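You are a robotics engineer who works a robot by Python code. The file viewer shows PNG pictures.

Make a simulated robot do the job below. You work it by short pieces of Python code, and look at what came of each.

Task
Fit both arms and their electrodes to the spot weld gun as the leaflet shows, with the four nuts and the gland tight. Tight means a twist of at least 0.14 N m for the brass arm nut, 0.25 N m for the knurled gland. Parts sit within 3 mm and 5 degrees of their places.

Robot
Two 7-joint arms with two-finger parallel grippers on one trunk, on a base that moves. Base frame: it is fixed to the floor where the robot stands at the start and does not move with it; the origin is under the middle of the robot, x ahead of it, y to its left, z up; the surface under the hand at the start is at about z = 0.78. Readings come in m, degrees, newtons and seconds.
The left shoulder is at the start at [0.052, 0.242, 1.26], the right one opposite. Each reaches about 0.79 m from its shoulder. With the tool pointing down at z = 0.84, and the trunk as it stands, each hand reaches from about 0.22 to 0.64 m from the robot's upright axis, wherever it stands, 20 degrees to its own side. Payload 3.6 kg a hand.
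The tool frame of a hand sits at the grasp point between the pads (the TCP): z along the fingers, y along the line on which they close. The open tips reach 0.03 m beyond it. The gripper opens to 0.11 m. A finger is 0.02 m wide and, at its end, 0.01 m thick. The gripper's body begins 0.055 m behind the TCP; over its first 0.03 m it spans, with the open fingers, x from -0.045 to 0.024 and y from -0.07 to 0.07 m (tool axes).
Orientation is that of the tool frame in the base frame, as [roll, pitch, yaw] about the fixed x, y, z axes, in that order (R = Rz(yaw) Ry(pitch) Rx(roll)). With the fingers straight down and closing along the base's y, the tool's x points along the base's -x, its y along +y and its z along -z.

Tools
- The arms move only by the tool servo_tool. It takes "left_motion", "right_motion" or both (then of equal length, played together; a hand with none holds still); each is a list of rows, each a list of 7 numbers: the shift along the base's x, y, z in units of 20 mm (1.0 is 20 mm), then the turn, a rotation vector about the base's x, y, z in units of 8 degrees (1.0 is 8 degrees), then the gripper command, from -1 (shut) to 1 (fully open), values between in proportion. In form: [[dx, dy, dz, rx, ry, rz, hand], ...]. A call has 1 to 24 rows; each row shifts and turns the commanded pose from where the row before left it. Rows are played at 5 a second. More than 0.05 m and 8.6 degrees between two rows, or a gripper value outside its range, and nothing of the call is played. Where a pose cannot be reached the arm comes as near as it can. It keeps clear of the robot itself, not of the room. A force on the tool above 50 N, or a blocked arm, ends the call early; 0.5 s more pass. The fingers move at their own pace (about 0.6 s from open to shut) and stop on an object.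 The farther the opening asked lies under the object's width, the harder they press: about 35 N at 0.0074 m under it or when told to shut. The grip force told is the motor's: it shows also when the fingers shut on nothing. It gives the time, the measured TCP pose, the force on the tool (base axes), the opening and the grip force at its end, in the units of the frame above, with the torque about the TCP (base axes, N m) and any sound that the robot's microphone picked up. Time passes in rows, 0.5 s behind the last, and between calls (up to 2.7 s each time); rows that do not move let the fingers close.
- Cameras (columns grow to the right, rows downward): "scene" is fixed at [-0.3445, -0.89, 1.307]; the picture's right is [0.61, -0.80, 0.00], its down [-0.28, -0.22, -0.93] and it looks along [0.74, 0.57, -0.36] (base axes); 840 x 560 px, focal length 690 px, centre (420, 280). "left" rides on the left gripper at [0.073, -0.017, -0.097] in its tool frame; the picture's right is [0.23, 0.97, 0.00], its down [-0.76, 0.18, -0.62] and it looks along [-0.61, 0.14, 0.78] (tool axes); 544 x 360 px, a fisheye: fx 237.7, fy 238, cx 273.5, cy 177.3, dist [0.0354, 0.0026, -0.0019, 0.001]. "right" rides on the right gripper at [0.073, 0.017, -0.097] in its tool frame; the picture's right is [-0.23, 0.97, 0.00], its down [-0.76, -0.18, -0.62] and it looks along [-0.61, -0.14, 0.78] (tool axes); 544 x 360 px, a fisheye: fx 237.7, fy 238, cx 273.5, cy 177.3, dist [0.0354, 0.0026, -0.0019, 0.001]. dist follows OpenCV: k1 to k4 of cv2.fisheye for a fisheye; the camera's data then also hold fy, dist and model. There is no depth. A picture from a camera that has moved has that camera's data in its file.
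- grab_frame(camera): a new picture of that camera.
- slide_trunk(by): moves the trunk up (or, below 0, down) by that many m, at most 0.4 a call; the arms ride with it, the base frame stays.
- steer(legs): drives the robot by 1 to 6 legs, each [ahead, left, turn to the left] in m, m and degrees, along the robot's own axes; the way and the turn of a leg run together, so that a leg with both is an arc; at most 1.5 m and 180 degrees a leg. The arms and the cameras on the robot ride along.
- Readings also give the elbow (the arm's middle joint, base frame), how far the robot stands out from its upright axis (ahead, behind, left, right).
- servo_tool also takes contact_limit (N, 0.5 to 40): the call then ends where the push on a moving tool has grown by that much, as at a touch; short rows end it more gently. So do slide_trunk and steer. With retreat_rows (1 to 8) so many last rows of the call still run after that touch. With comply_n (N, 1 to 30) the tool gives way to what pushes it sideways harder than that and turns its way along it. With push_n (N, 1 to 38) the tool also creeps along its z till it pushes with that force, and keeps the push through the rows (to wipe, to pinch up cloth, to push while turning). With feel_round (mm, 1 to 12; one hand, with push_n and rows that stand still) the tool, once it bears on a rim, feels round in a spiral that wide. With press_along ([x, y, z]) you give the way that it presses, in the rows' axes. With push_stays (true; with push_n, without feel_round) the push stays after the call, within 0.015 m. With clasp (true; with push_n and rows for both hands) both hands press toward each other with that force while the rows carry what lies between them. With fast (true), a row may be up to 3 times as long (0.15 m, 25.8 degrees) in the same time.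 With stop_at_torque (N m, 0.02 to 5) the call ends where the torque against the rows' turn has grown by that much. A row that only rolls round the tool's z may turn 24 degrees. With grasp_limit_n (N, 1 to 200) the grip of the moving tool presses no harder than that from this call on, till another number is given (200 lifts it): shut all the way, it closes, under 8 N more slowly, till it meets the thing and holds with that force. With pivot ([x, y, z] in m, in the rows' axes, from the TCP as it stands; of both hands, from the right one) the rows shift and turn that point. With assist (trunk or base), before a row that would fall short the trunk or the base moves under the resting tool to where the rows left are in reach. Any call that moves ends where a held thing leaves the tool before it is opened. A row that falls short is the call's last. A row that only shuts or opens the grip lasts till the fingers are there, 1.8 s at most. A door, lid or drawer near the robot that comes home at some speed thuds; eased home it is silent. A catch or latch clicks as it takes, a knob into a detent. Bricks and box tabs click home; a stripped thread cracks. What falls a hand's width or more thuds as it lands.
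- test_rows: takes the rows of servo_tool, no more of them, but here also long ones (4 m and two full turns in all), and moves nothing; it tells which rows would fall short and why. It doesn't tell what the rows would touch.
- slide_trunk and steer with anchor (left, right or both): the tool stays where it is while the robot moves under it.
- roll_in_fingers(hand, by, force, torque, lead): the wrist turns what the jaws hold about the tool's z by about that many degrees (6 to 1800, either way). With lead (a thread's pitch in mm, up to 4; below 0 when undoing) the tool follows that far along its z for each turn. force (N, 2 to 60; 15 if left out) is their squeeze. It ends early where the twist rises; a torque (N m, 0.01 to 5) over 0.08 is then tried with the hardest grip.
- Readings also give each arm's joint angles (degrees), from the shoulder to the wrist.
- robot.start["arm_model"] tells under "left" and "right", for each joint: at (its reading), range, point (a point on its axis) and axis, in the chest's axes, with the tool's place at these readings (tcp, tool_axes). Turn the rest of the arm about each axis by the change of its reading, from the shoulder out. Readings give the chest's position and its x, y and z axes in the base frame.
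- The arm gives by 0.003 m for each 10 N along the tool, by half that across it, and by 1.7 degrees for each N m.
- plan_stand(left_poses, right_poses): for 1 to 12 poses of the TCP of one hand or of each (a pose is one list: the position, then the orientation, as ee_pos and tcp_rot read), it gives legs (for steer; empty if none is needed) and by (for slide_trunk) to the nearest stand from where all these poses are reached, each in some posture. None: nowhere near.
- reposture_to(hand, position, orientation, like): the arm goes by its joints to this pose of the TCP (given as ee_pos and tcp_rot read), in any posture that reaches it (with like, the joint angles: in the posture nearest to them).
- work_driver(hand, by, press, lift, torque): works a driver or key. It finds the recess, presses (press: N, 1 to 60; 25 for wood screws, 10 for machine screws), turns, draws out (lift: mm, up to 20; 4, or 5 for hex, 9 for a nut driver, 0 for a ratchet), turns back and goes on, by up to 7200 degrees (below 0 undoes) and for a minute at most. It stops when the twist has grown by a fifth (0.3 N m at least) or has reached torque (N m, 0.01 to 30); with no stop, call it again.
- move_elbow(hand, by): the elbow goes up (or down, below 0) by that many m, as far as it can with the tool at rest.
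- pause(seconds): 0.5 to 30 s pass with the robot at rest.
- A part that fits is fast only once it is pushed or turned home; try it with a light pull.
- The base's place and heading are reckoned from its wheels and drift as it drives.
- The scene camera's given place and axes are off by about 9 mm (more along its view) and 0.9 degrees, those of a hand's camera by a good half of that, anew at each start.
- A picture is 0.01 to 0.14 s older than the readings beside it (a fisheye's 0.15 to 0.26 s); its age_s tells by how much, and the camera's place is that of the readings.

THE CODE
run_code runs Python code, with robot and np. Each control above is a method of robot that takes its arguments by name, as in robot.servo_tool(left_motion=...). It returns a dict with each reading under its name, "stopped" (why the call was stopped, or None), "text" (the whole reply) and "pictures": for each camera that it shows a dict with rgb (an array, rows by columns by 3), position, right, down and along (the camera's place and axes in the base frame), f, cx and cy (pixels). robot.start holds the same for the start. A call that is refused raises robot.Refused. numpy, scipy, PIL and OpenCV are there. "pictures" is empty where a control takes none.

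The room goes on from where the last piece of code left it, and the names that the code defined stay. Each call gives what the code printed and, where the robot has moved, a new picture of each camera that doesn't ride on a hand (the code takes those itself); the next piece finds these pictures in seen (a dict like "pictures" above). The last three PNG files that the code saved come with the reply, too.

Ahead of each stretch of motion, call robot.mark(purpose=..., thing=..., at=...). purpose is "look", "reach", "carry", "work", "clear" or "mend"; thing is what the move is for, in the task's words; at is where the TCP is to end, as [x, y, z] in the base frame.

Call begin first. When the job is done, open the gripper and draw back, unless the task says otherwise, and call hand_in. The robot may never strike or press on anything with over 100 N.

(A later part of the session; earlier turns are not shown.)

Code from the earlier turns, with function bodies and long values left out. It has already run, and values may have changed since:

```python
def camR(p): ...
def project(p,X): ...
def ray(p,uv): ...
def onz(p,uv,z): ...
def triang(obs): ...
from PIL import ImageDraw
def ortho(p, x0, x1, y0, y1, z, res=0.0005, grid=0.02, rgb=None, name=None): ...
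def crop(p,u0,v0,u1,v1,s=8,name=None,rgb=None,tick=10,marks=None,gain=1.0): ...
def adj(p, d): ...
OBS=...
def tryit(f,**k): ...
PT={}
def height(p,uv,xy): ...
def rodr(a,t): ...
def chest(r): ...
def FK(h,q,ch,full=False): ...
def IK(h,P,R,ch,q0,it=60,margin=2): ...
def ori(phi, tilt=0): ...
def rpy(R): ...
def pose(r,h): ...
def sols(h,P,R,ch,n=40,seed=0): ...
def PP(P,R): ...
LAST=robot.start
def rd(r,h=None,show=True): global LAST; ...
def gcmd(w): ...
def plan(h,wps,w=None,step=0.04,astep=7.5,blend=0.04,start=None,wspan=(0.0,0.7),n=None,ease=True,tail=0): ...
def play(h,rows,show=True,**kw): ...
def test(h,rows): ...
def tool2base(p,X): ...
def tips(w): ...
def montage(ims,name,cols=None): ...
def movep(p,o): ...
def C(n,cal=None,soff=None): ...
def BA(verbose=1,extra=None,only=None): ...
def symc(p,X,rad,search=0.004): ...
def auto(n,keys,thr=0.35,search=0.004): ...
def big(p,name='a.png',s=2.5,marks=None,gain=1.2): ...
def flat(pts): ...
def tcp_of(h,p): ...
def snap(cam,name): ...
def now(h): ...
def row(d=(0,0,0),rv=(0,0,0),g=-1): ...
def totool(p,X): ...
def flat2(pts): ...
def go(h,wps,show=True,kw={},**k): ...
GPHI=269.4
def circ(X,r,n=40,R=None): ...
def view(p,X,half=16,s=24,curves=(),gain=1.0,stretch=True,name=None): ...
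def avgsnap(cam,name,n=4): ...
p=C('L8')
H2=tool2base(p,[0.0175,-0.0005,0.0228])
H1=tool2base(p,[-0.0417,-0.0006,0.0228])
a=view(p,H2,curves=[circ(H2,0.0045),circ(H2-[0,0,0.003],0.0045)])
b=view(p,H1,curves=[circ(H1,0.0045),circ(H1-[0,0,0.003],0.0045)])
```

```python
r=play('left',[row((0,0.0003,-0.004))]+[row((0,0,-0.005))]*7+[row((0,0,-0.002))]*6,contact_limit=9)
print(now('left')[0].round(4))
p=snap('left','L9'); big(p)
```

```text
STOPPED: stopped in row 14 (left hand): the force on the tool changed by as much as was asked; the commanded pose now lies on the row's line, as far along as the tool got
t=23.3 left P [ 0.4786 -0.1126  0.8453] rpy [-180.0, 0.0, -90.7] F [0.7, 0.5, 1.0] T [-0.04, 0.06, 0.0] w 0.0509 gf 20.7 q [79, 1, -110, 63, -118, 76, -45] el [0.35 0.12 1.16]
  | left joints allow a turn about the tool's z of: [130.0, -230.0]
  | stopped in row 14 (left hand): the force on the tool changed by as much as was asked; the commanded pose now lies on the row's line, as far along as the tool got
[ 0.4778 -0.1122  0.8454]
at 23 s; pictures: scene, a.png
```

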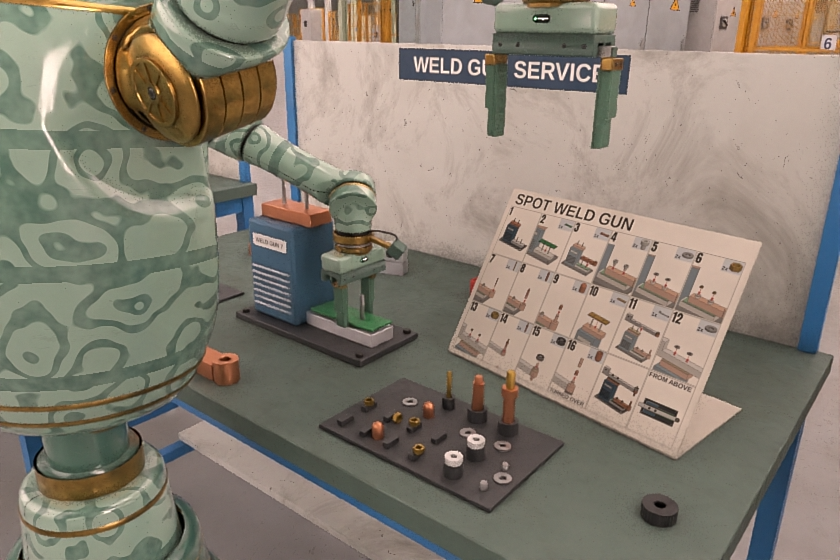

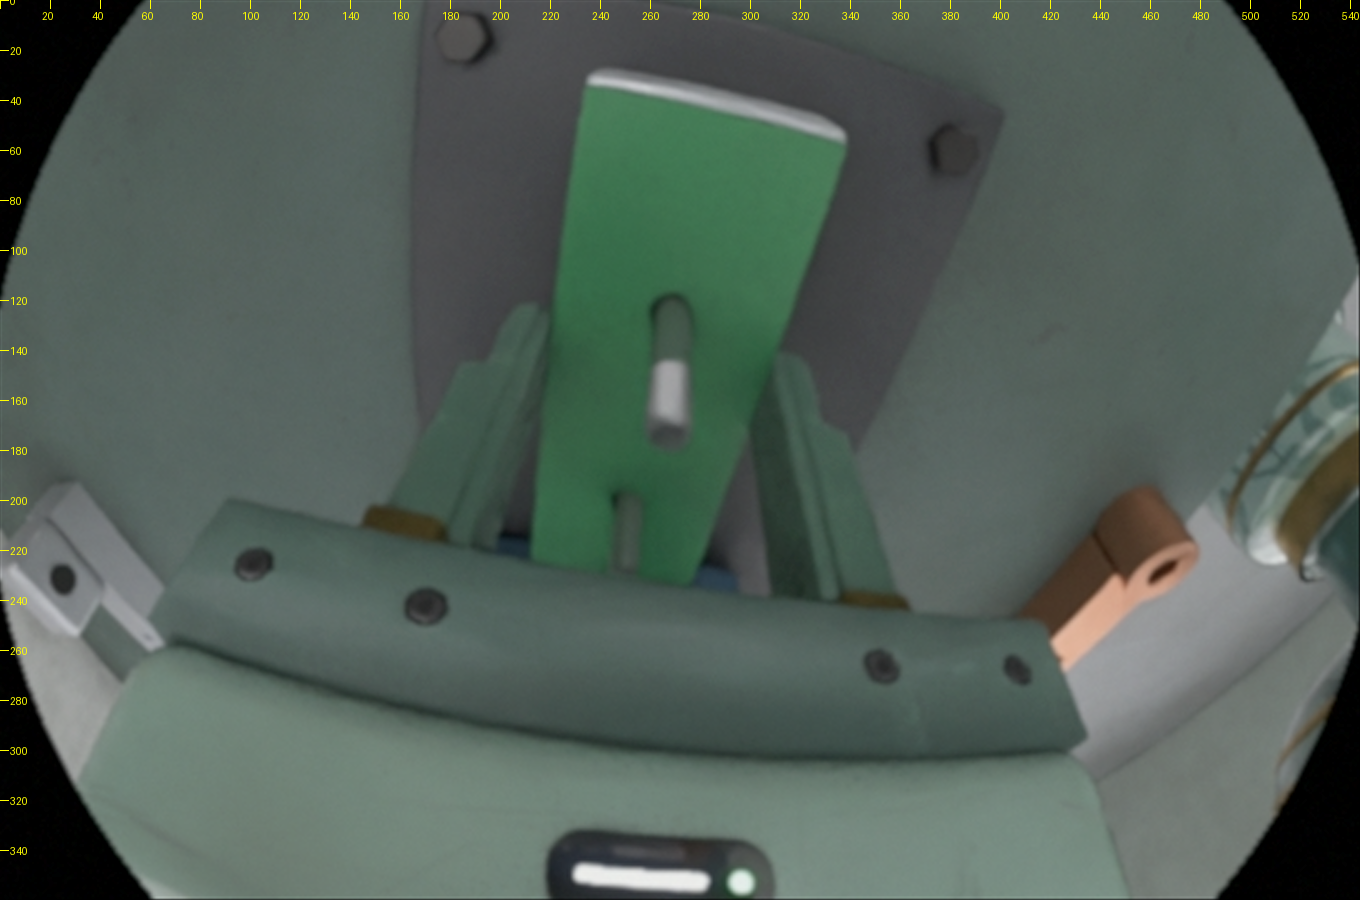

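```python
OBS['a1']={'S0':(172.4,337.6),'L1':(391.6,10.3)}
OBS['a3']={'S0':(225.0,358.2),'L5':(367,175),'L9':(465,228)}
OBS['s2']['L9']=(267.5,173.3)
def flat3(pts):
    return flat2(pts)+[(pts['wh_a'][2]-0.815)/0.0004,(pts['s2'][0]-0.4778)/0.0006,(pts['s2'][1]+0.130)/0.0006]
BA(1,extra=flat3,only=['g1','y1','wA','wh_a','cu_a','s1','s2','u1','u2','a1','a3'])
robot.mark(purpose='clear',thing='green insulating plate',at=[0.478,-0.125,0.92])
play('left',[row((0,0,0.0005),g=gcmd(0.064)),row(g=gcmd(0.064))],show=False)
r=go('left',[([0.478,-0.114,0.89],None),([0.478,-0.128,0.925],None)],step=0.03,blend=0.02)
p=avgsnap('left','L10'); big(p,marks=project(C('L10'),np.array([PT[k] for k in('s1','s2','s1b','s2b','wh_a','wh_c')])))
```

```text
cu_a [ 0.4543 -0.034   0.9966] S0(-1.0,0.3) L0(-0.0,0.4) R0(0.3,0.4) L1(-0.7,-0.3)
wh_a [ 0.4495 -0.1767  0.8147] S0(-0.3,-0.3) L0(-0.3,-0.0) R0(0.1,-0.0) L1(0.0,-0.0) L5(-0.1,-0.2)
g1 [0.3815 0.2567 0.7961] S0(0.0,0.1) L0(0.2,-0.2) R0(-0.0,0.0) L1(0.3,0.1) L2(0.0,0.1) L3(-0.1,0.1)
wA [ 0.3605 -0.334   0.7851] S0(0.2,0.0) L0(0.1,0.1) R0(-0.0,-0.1) L1(0.2,0.1) R1(-0.1,-0.2)
y1 [0.3815 0.3637 0.798 ] L0(-0.1,0.0) L1(0.4,0.3) L2(0.1,0.2) L3(-0.1,-0.4)
s2 [ 0.4773 -0.1299  0.8663] S0(0.1,0.7) L1(-0.4,-1.1) L5(-0.1,1.3) L9(-0.1,0.1)
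s1 [ 0.4785 -0.0698  0.8663] S0(-0.1,0.0) L1(-0.0,-0.3)
u2 [ 0.4787 -0.0002  1.0436] S0(-0.1,0.1) L0(-0.2,0.1) L1(-0.1,-0.2)
u1 [0.4791 0.0597 1.0436] S0(0.5,-0.2) L0(0.7,-0.0) L1(0.0,-0.1)
a1 [0.2436 0.0874 0.8033] S0(0.2,0.1) L1(0.2,-0.1)
a3 [ 0.241  -0.0603  0.8121] S0(0.3,0.6) L5(-0.3,0.5) L9(0.3,0.1)
scene [7.3 6.1 7.6] [ 0.9  -0.63 -1.19] sd [2.  1.9 1.9] [0.1  0.1  0.09]
left [ 7.6 -1.   1.8] [-0.11 -0.41  0.25] sd [0.4 0.4 0.6] [0.09 0.09 0.09]
right [-0.2  4.5 -4.2] [-0.18  0.15  0.07] sd [0.5 0.5 0.7] [0.13 0.11 0.09]
stand {0: [0.2, 1.6, 0.0]} cost 78.9 340
t=25.6 left P [ 0.4779 -0.1287  0.9252] rpy [-180.0, 0.0, -90.7] F [0.3, 0.5, 0.5] T [0.0, -0.03, 0.03] w 0.0642 gf 0.0 q [88, 2, -108, 71, -115, 84, -44] el [0.36 0.12 1.21]
  | left joints allow a turn about the tool's z of: [130.0, -240.0]
at 26 s; pictures: scene, a.png
```

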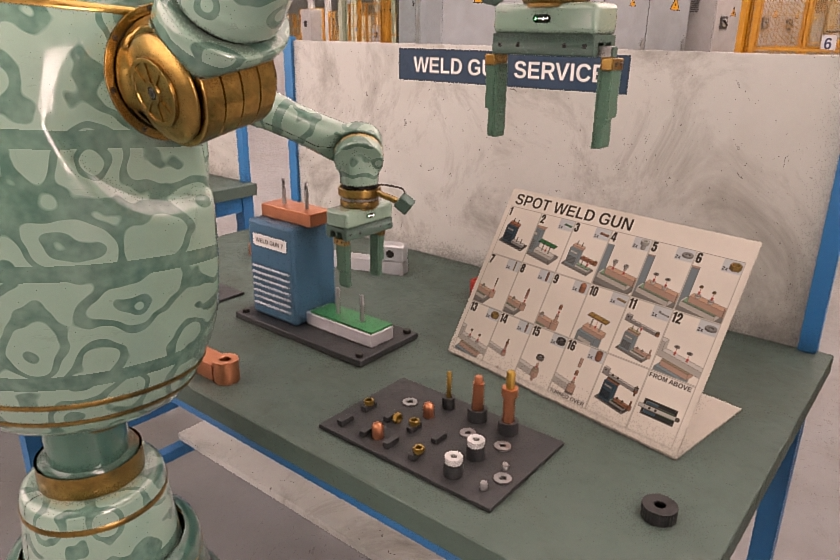

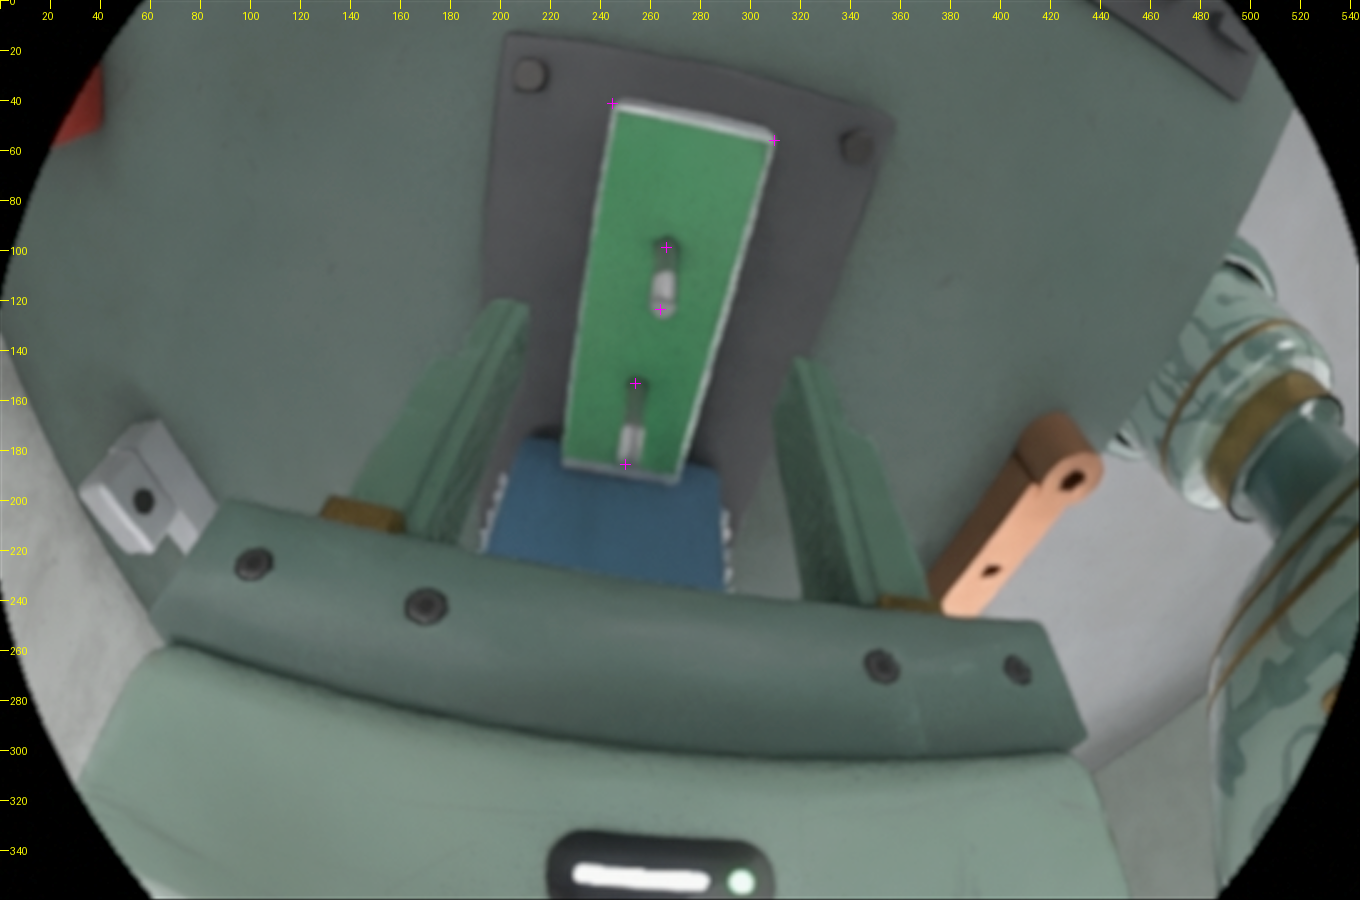

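```python
robot.mark(purpose='reach',thing='copper lower arm',at=[0.242,0.018,0.817])
wps=[([0.33,-0.115,0.93],None),([0.242,0.018,0.885],ori(269))]
rows=plan('left',wps,w=0.055,blend=0.07); test('left',rows+plan('left',[([0.242,0.018,0.815],None)],start=(np.array(wps[-1][0]),ori(269))))
r=play('left',rows)
p=avgsnap('left','L11'); big(p,marks=project(C('L11'),np.array([PT[k] for k in('a1','a3')])))
```

```text
TEST 14 every row is in reach
t=27.9 left P [0.2399 0.0185 0.8851] rpy [-179.9, 0.1, -90.9] F [-0.6, -0.4, 1.2] T [-0.03, 0.0, -0.01] w 0.0551 gf 0.1 q [85, 29, -125, 134, -150, 83, 0] el [0.33 0.27 1.19]
  | left joints allow a turn about the tool's z of: [200.0, -190.0]
at 28 s; pictures: scene, a.png
```

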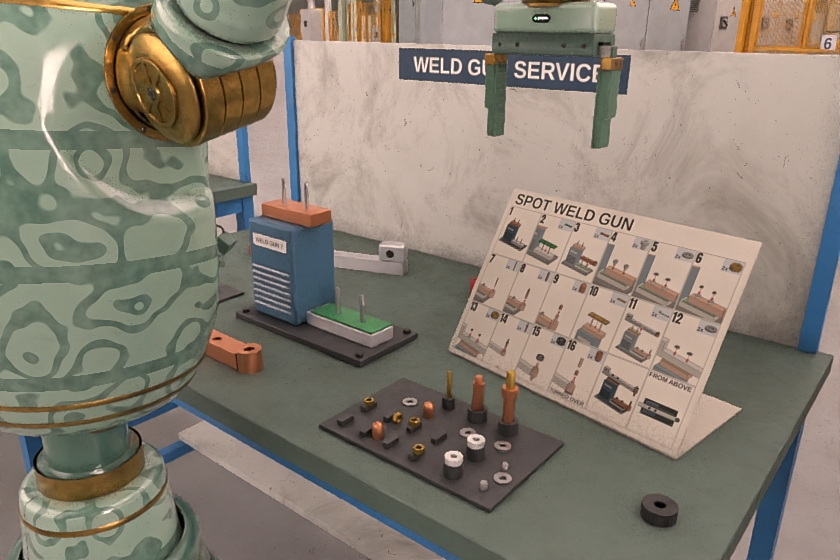

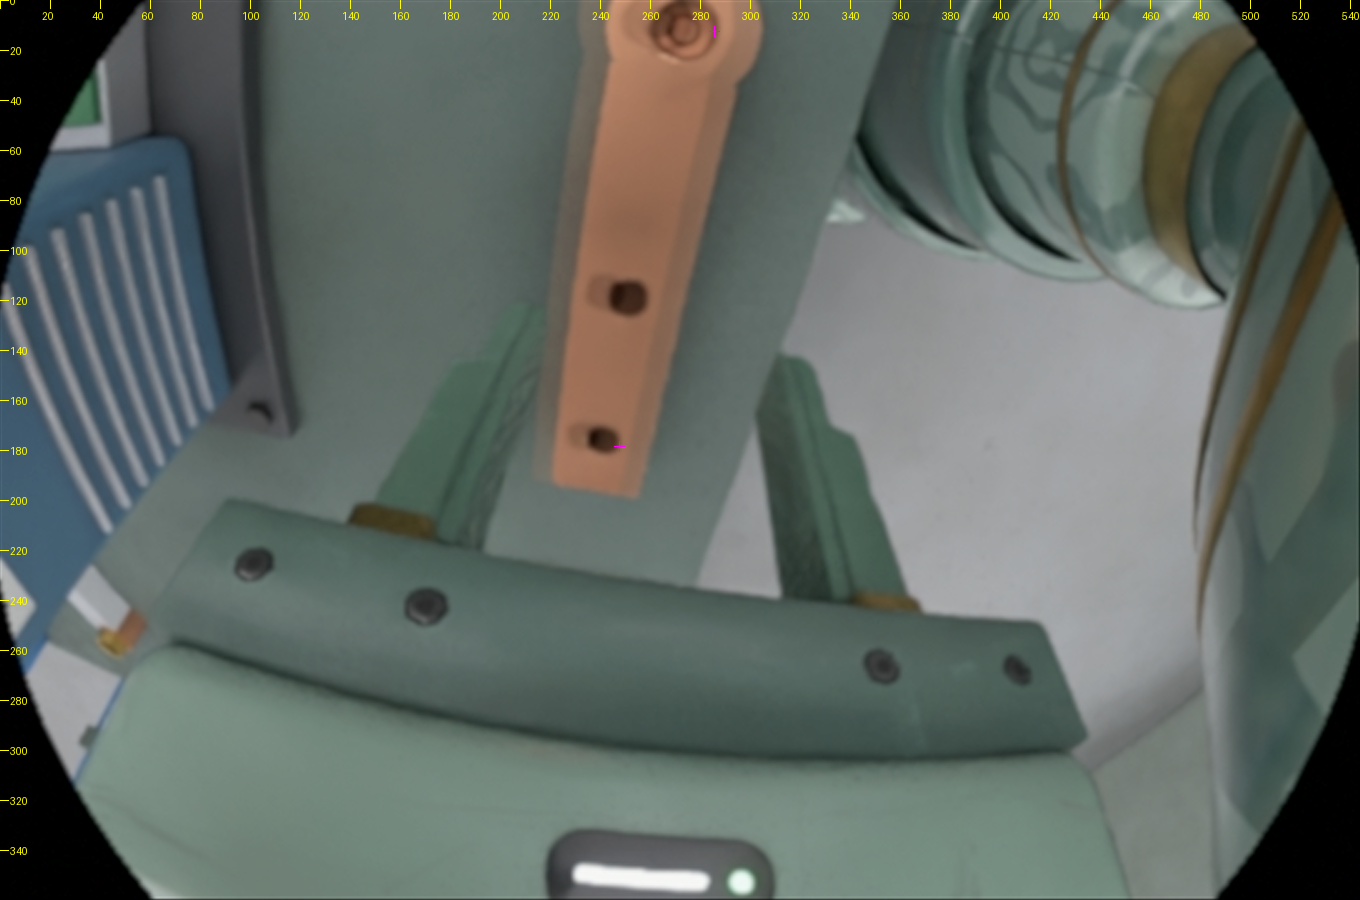

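```python
p1=snap('left','L11'); p2=snap('left','L11'); print(np.abs(p1['rgb'].astype(float)-p2['rgb']).mean())
p=avgsnap('left','L11'); big(p); print(p['tcp'][0])
S4=snap('scene','S4')
print(onz(C('S4'),[(251.5,347)],0.812))
ortho(C('L11'),0.2,0.36,-0.1,0.14,0.806,res=0.0002,grid=0.01,name='b.png')
```

```text
8.49755582788671
[0.23959887 0.01662526 0.88491559]
[[ 0.29432099 -0.05740801  0.812     ]]
at 28 s; pictures: a.png, b.png
```

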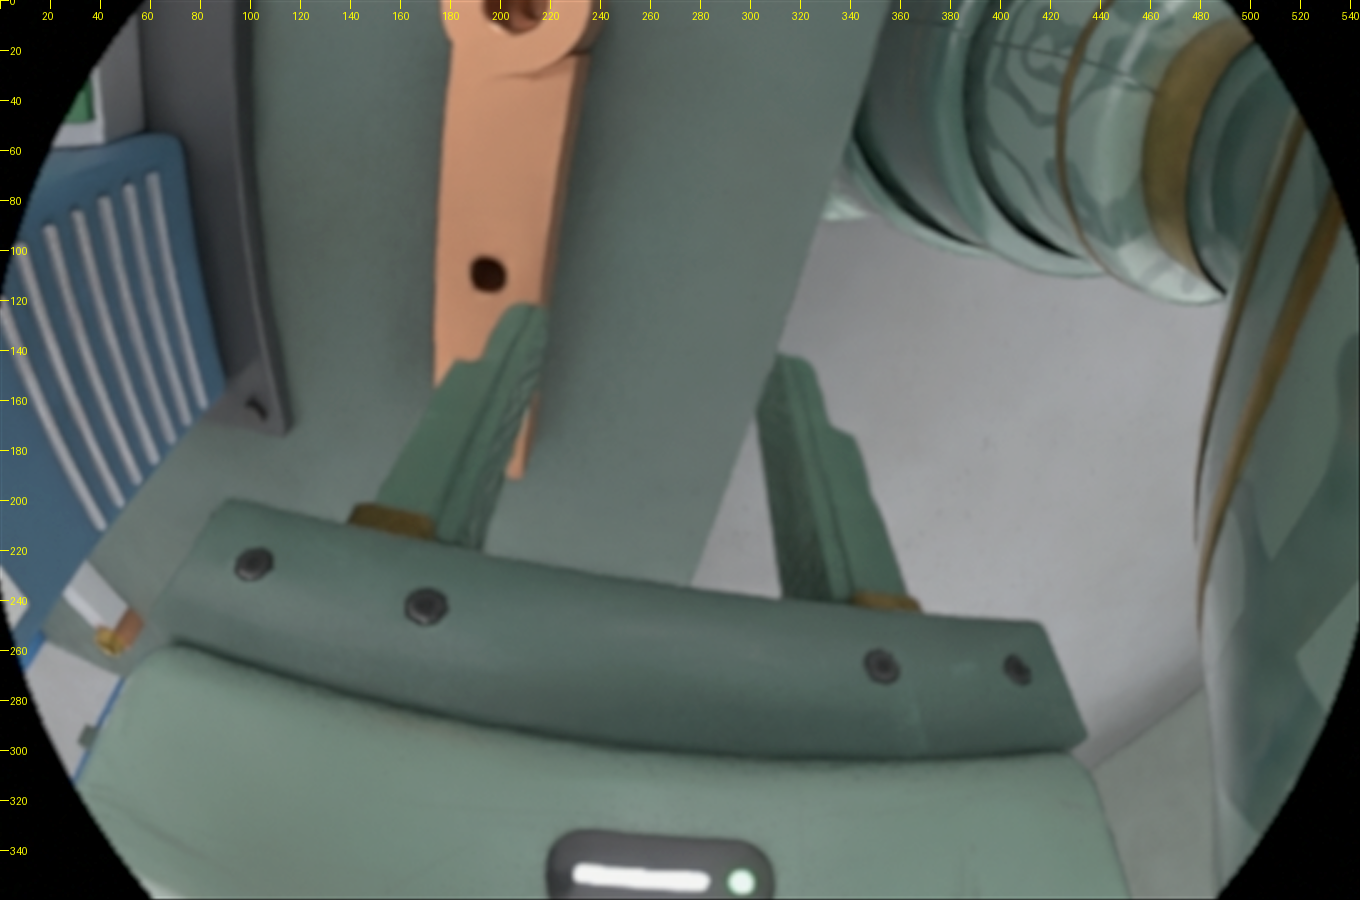

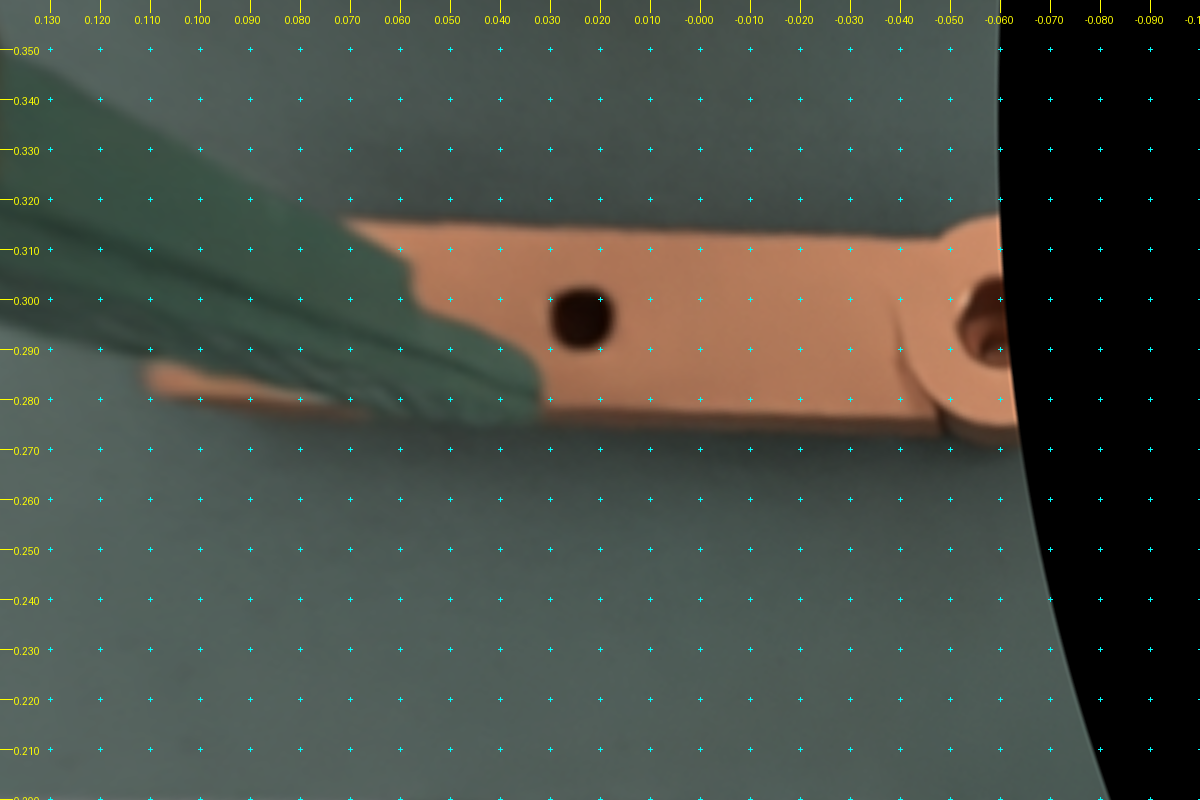

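```python
OBS.pop('a1'); OBS.pop('a3'); PT.pop('a1'); PT.pop('a3')
robot.mark(purpose='reach',thing='copper lower arm',at=[0.296,0.012,0.817])
r=go('left',[([0.2958,0.012,0.865],ori(268.1)),([0.2958,0.012,0.817],None)],w=0.058,step=0.025,blend=0.025,tail=1)
p=avgsnap('left','L12'); big(p); print(p['tcp'][0])
```

```text
STOPPED: stopped in row 8 (left hand): the force on the tool passed its limit at 54 N (the readings are from after the stop); the commanded pose is now the measured one
t=30.2 left P [0.3024 0.0124 0.8347] rpy [-177.6, 0.0, -91.6] F [1.3, 1.4, 6.0] T [0.0, -0.21, 0.0] w 0.0583 gf 0.9 q [81, 28, -124, 119, -148, 75, -8] el [0.33 0.26 1.17]
  | left joints allow a turn about the tool's z of: [190.0, -200.0]
  | stops so far: 1, the hardest at 54 N
  | stopped in row 8 (left hand): the force on the tool passed its limit at 54 N (the readings are from after the stop); the commanded pose is now the measured one
[0.29922411 0.01232928 0.83716607]
at 30 s; hardest force stop 54 N; pictures: scene, a.png
```

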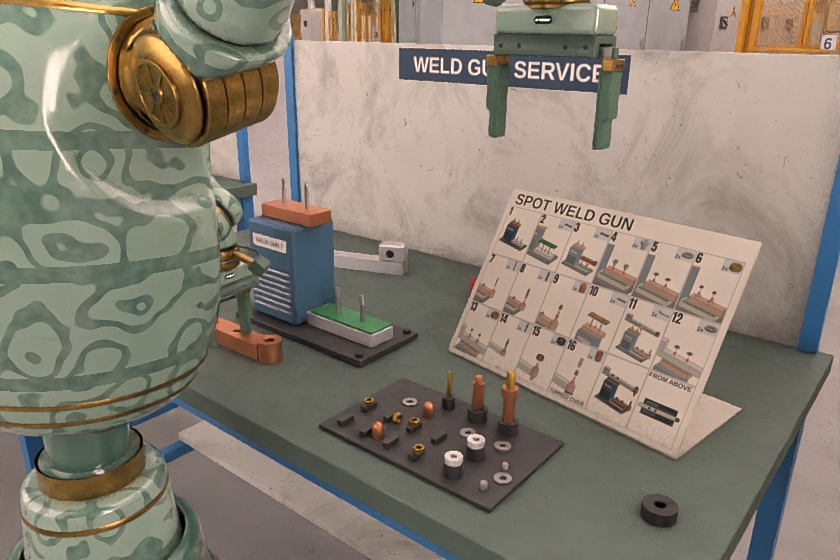

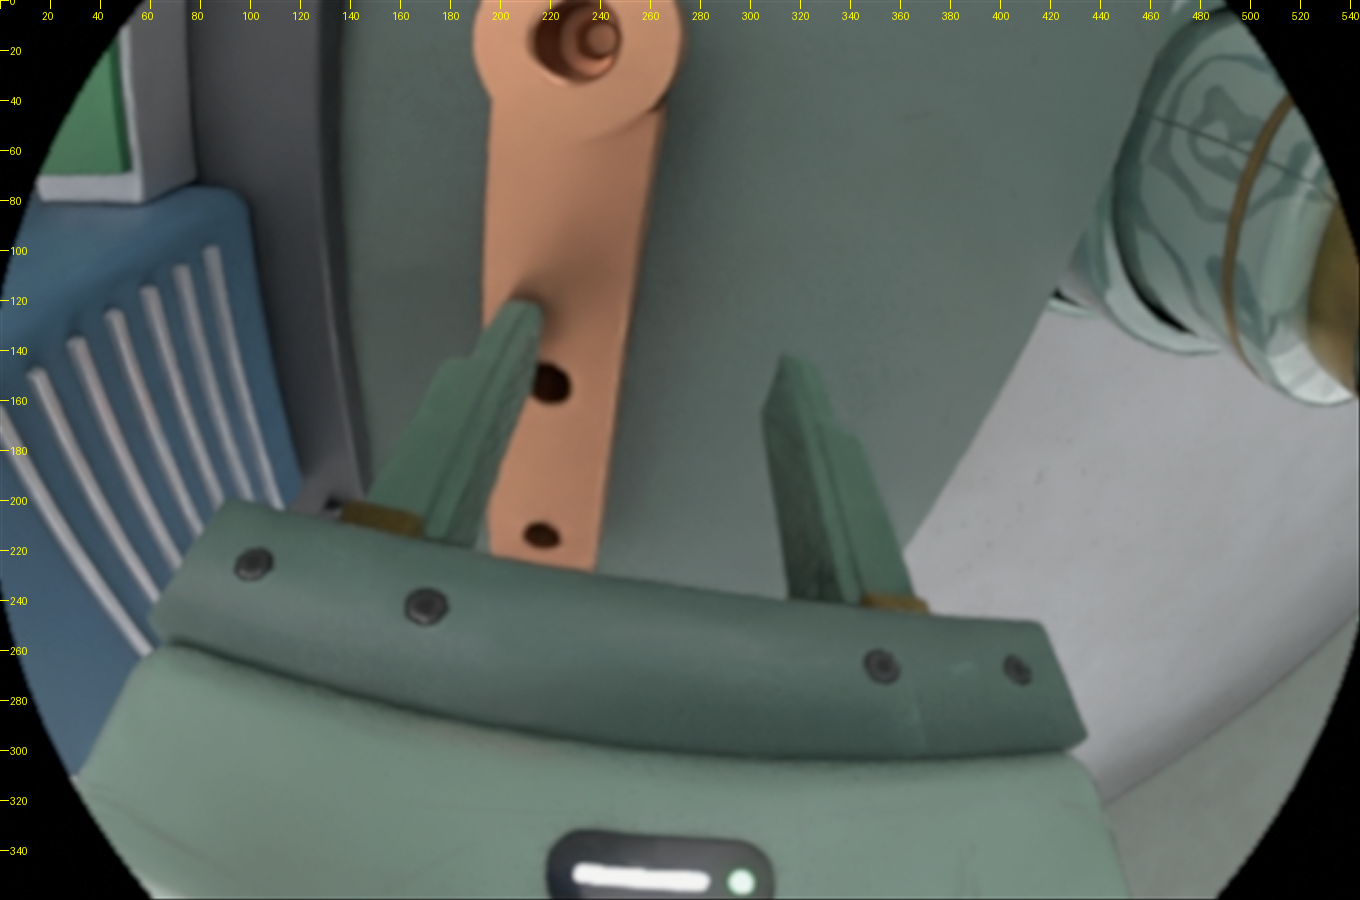

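```python
robot.mark(purpose='mend',thing='copper lower arm',at=[0.305,0.012,0.85])
r=go('left',[([0.303,0.012,0.85],ori(268.1))],step=0.01)
a=snap('left','L12')
rd(robot.pause(seconds=1.0),'left')
p=avgsnap('left','L13'); print(a['tcp'][0],p['tcp'][0],rpy(p['tcp'][1]))
montage([ortho(C(n),0.28,0.38,-0.08,0.13,0.806,res=0.0002,grid=0.01) for n in('L12','L13')],'a.png',1)
```

```text
t=31.6 left P [0.3043 0.0151 0.8501] rpy [179.8, -0.3, -92.1] F [-1.2, 0.0, 0.2] T [-0.02, -0.01, -0.01] w 0.0582 gf 0.1 q [83, 28, -123, 119, -142, 74, -12] el [0.33 0.26 1.18]
  | left joints allow a turn about the tool's z of: [180.0, -210.0]
  | stops so far: 1, the hardest at 54 N
t=32.5 left P [0.3042 0.0127 0.8495] rpy [179.8, -0.2, -92.1] F [-0.7, 0.1, 0.0] T [0.01, -0.01, 0.02] w 0.0582 gf 0.0 q [83, 28, -123, 119, -142, 74, -12] el [0.33 0.27 1.18]
  | stops so far: 1, the hardest at 54 N
[0.3021302  0.01310419 0.85054991] [0.30248578 0.01138867 0.84823439] [179.64550602  -0.293738   -92.02797663]
at 33 s; pictures: scene, a.png
```

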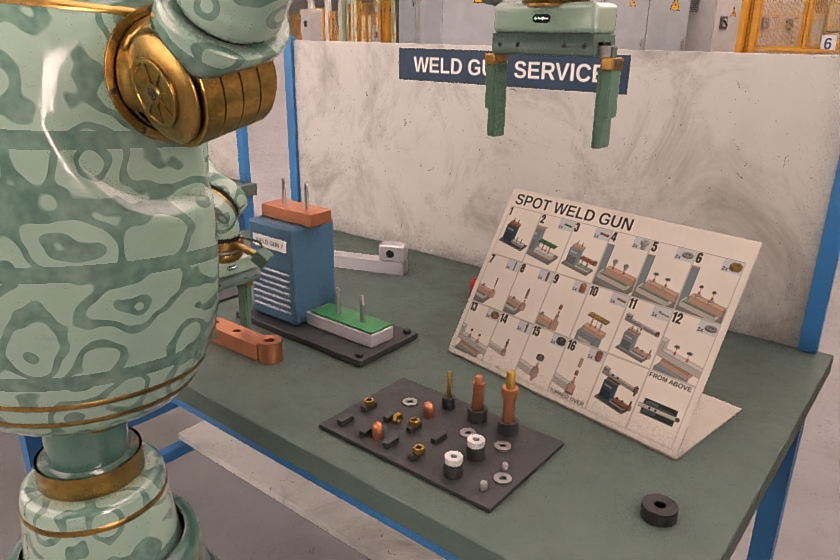

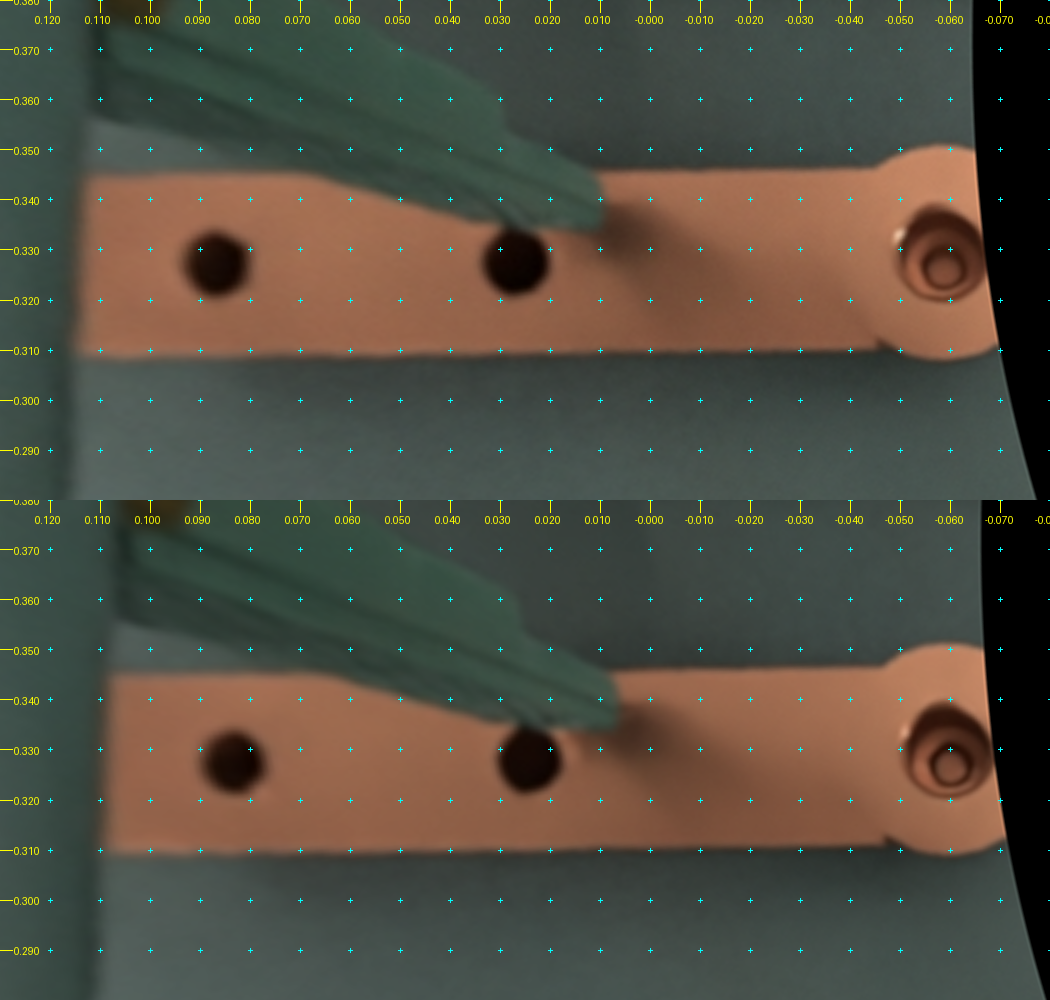

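```python
robot.mark(purpose='reach',thing='copper lower arm',at=[0.3285,0.012,0.817])
def cur(h):
    P,R=now(h); P2,R2=pose(LAST,h); return (P+P2)/2,R
def go(h,wps,show=True,kw={},**k):
    rows=plan(h,wps,start=cur(h),**k); return play(h,rows,show,**kw)
r=go('left',[([0.3288,0.012,0.849],ori(270.6)),([0.3288,0.012,0.817],None)],step=0.008,blend=0.008,tail=1,kw=dict(contact_limit=10))
p=avgsnap('left','L14'); big(p); print(p['tcp'][0])
```

```text
t=35.4 left P [0.3304 0.0116 0.8157] rpy [-179.9, 0.2, -89.4] F [0.4, 0.7, 0.3] T [-0.02, 0.03, 0.01] w 0.0582 gf 0.1 q [79, 26, -122, 109, -140, 71, -14] el [0.33 0.25 1.16]
  | left joints allow a turn about the tool's z of: [180.0, -210.0]
  | stops so far: 1, the hardest at 54 N
[0.32896461 0.01024151 0.81677792]
at 35 s; pictures: scene, a.png
```

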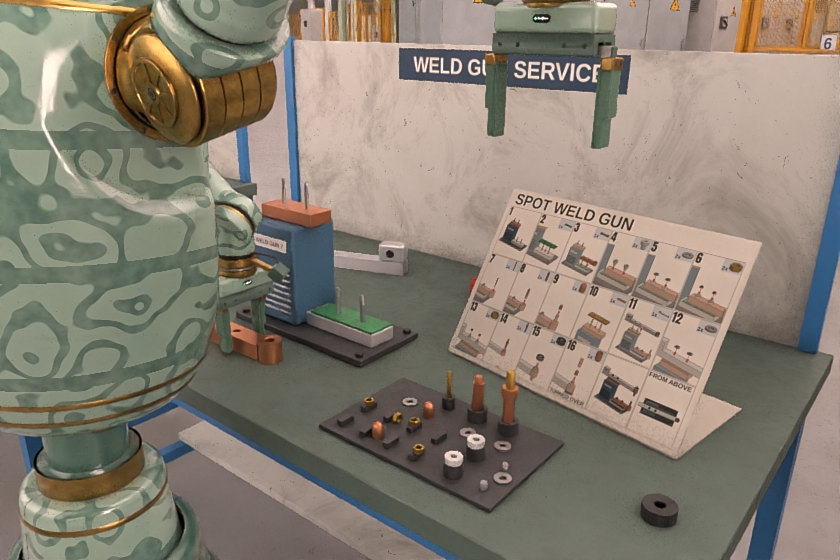

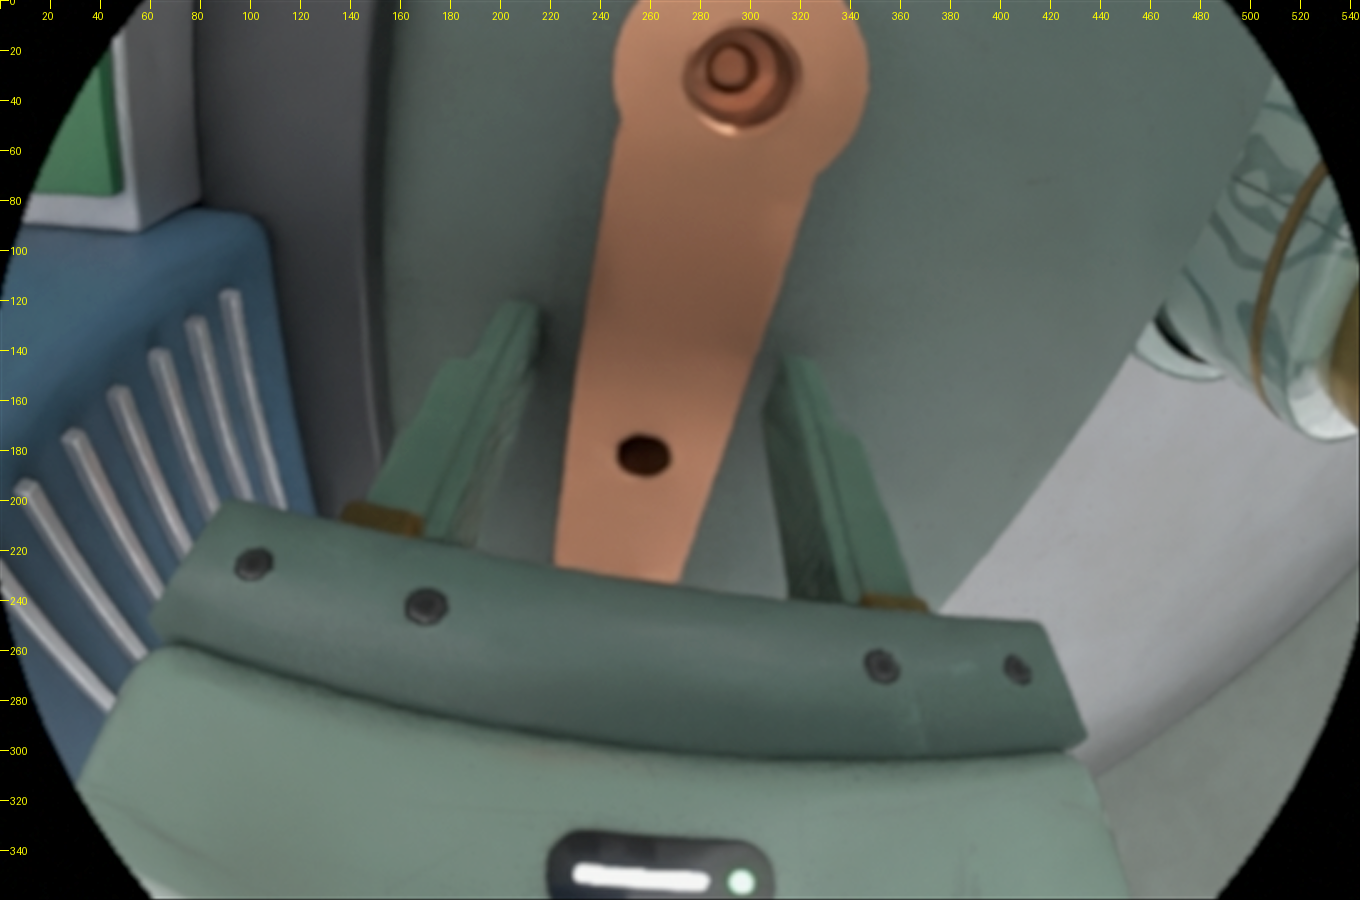

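```python
r=play('left',[row((-0.0005,0,0),g=gcmd(0.04)),row(g=-1),row(g=-1)],grasp_limit_n=200)
p=avgsnap('left','L15'); p=C('L15')
uv,f,Y=symc(p,[0.328,0.024,0.806],0.009); AH2=totool(p,Y); print(uv,f,AH2.round(4))
robot.mark(purpose='carry',thing='copper lower arm',at=[0.4778,-0.143,0.854])
r=go('left',[([0.33,0.0,0.90],None),([0.345,-0.16,0.925],None),([0.47,-0.155,0.925],ori(GPHI)),([0.4778,-0.130+AH2[0],0.911],None)],step=0.03,blend=0.05,tail=3)
p=avgsnap('left','L16'); big(p); print(p['tcp'][0],rpy(p['tcp'][1]))
S5=snap('scene','S5'); crop(S5,290,200,450,345,8,'b.png')
```

```text
t=37.6 left P [0.3293 0.0124 0.8167] rpy [-179.9, 0.2, -89.4] F [-0.7, -1.3, 0.9] T [-0.14, 0.32, 0.15] w 0.0359 gf 35.0 q [79, 27, -122, 110, -140, 71, -14] el [0.33 0.25 1.16]
  | left joints allow a turn about the tool's z of: [180.0, -210.0]
  | stops so far: 1, the hardest at 54 N
[256.86700389 182.21394092] 0.01771543174982071 [-0.0135 -0.0004  0.0102]
t=41.8 left P [ 0.4785 -0.1417  0.9098] rpy [179.9, 0.0, -90.6] F [-0.8, 0.0, -14.7] T [0.01, -0.01, -0.01] w 0.0359 gf 34.5 q [87, -2, -109, 67, -114, 82, -44] el [0.36 0.1  1.2 ]
  | left joints allow a turn about the tool's z of: [130.0, -230.0]
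  | stops so far: 1, the hardest at 54 N
[ 0.47675982 -0.14347021  0.91093456] [179.78649783  -0.02391397 -90.56422561]
at 42 s; pictures: scene, a.png, b.png
```

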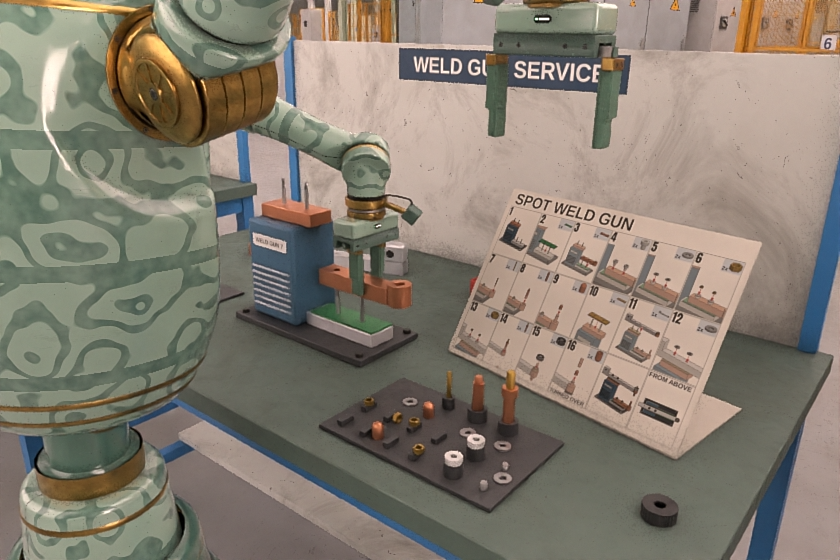

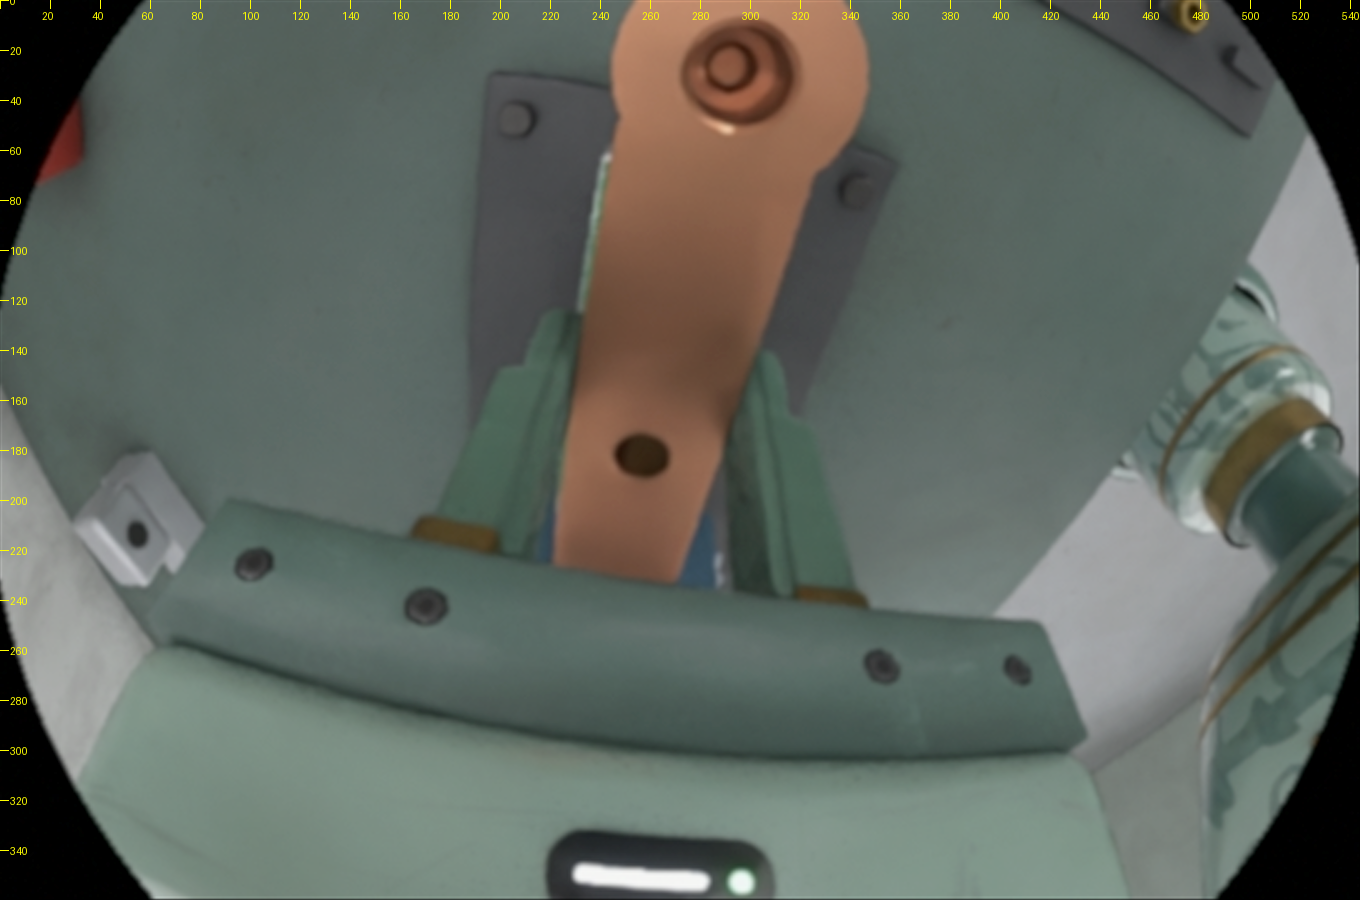

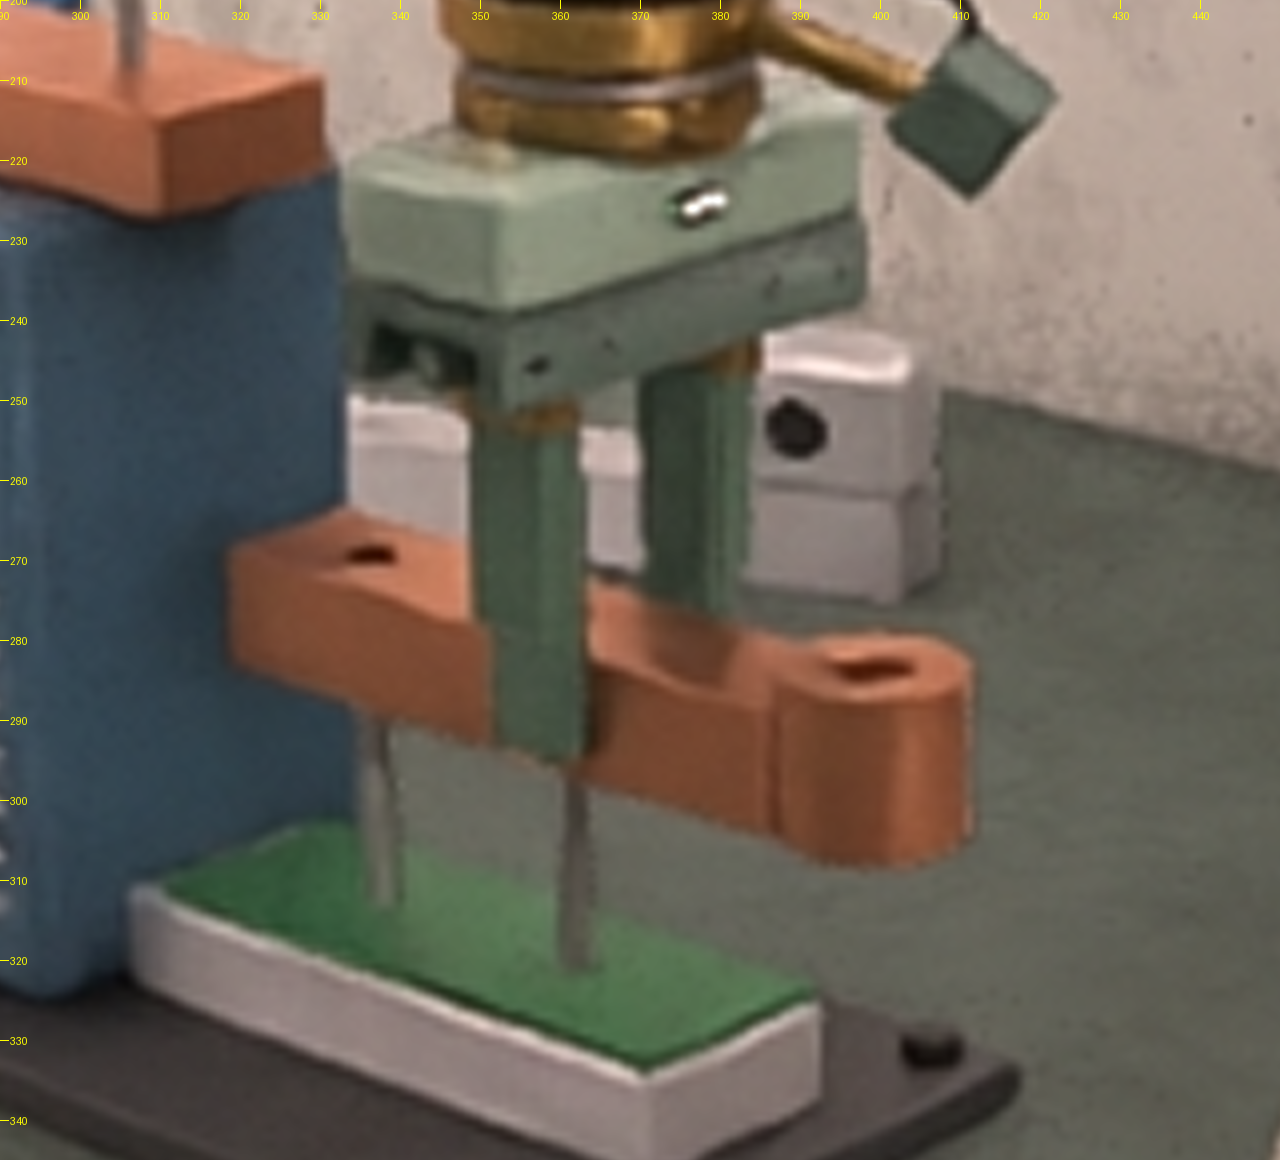

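```python
r=play('left',[row((0,0,-0.003))]*4+[row((0,0,-0.004))]*6+[row()]*3,contact_limit=8)
avgsnap('left','L17'); p=C('L17'); print(p['tcp'][0].round(4),rpy(p['tcp'][1]).round(2))
H2=tool2base(p,AH2)
view(p,H2,half=20,curves=[circ(H2,0.0065),circ([H2[0],H2[1],0.867],0.003),circ([H2[0],H2[1],0.866],0.0038)],name='a.png'); print(H2)
```

```text
t=44.5 left P [ 0.4785 -0.1419  0.8753] rpy [179.8, 0.0, -90.6] F [0.2, -0.4, -14.9] T [0.0, -0.01, 0.01] w 0.0359 gf 35.1 q [83, -3, -110, 63, -115, 79, -44] el [0.35 0.1  1.18]
  | left joints allow a turn about the tool's z of: [130.0, -230.0]
  | stops so far: 1, the hardest at 54 N
[ 0.4756 -0.1421  0.876 ] [179.53   0.04 -90.53]
[ 0.4759912  -0.12854378  0.86578261]
at 45 s; pictures: scene, a.png
```

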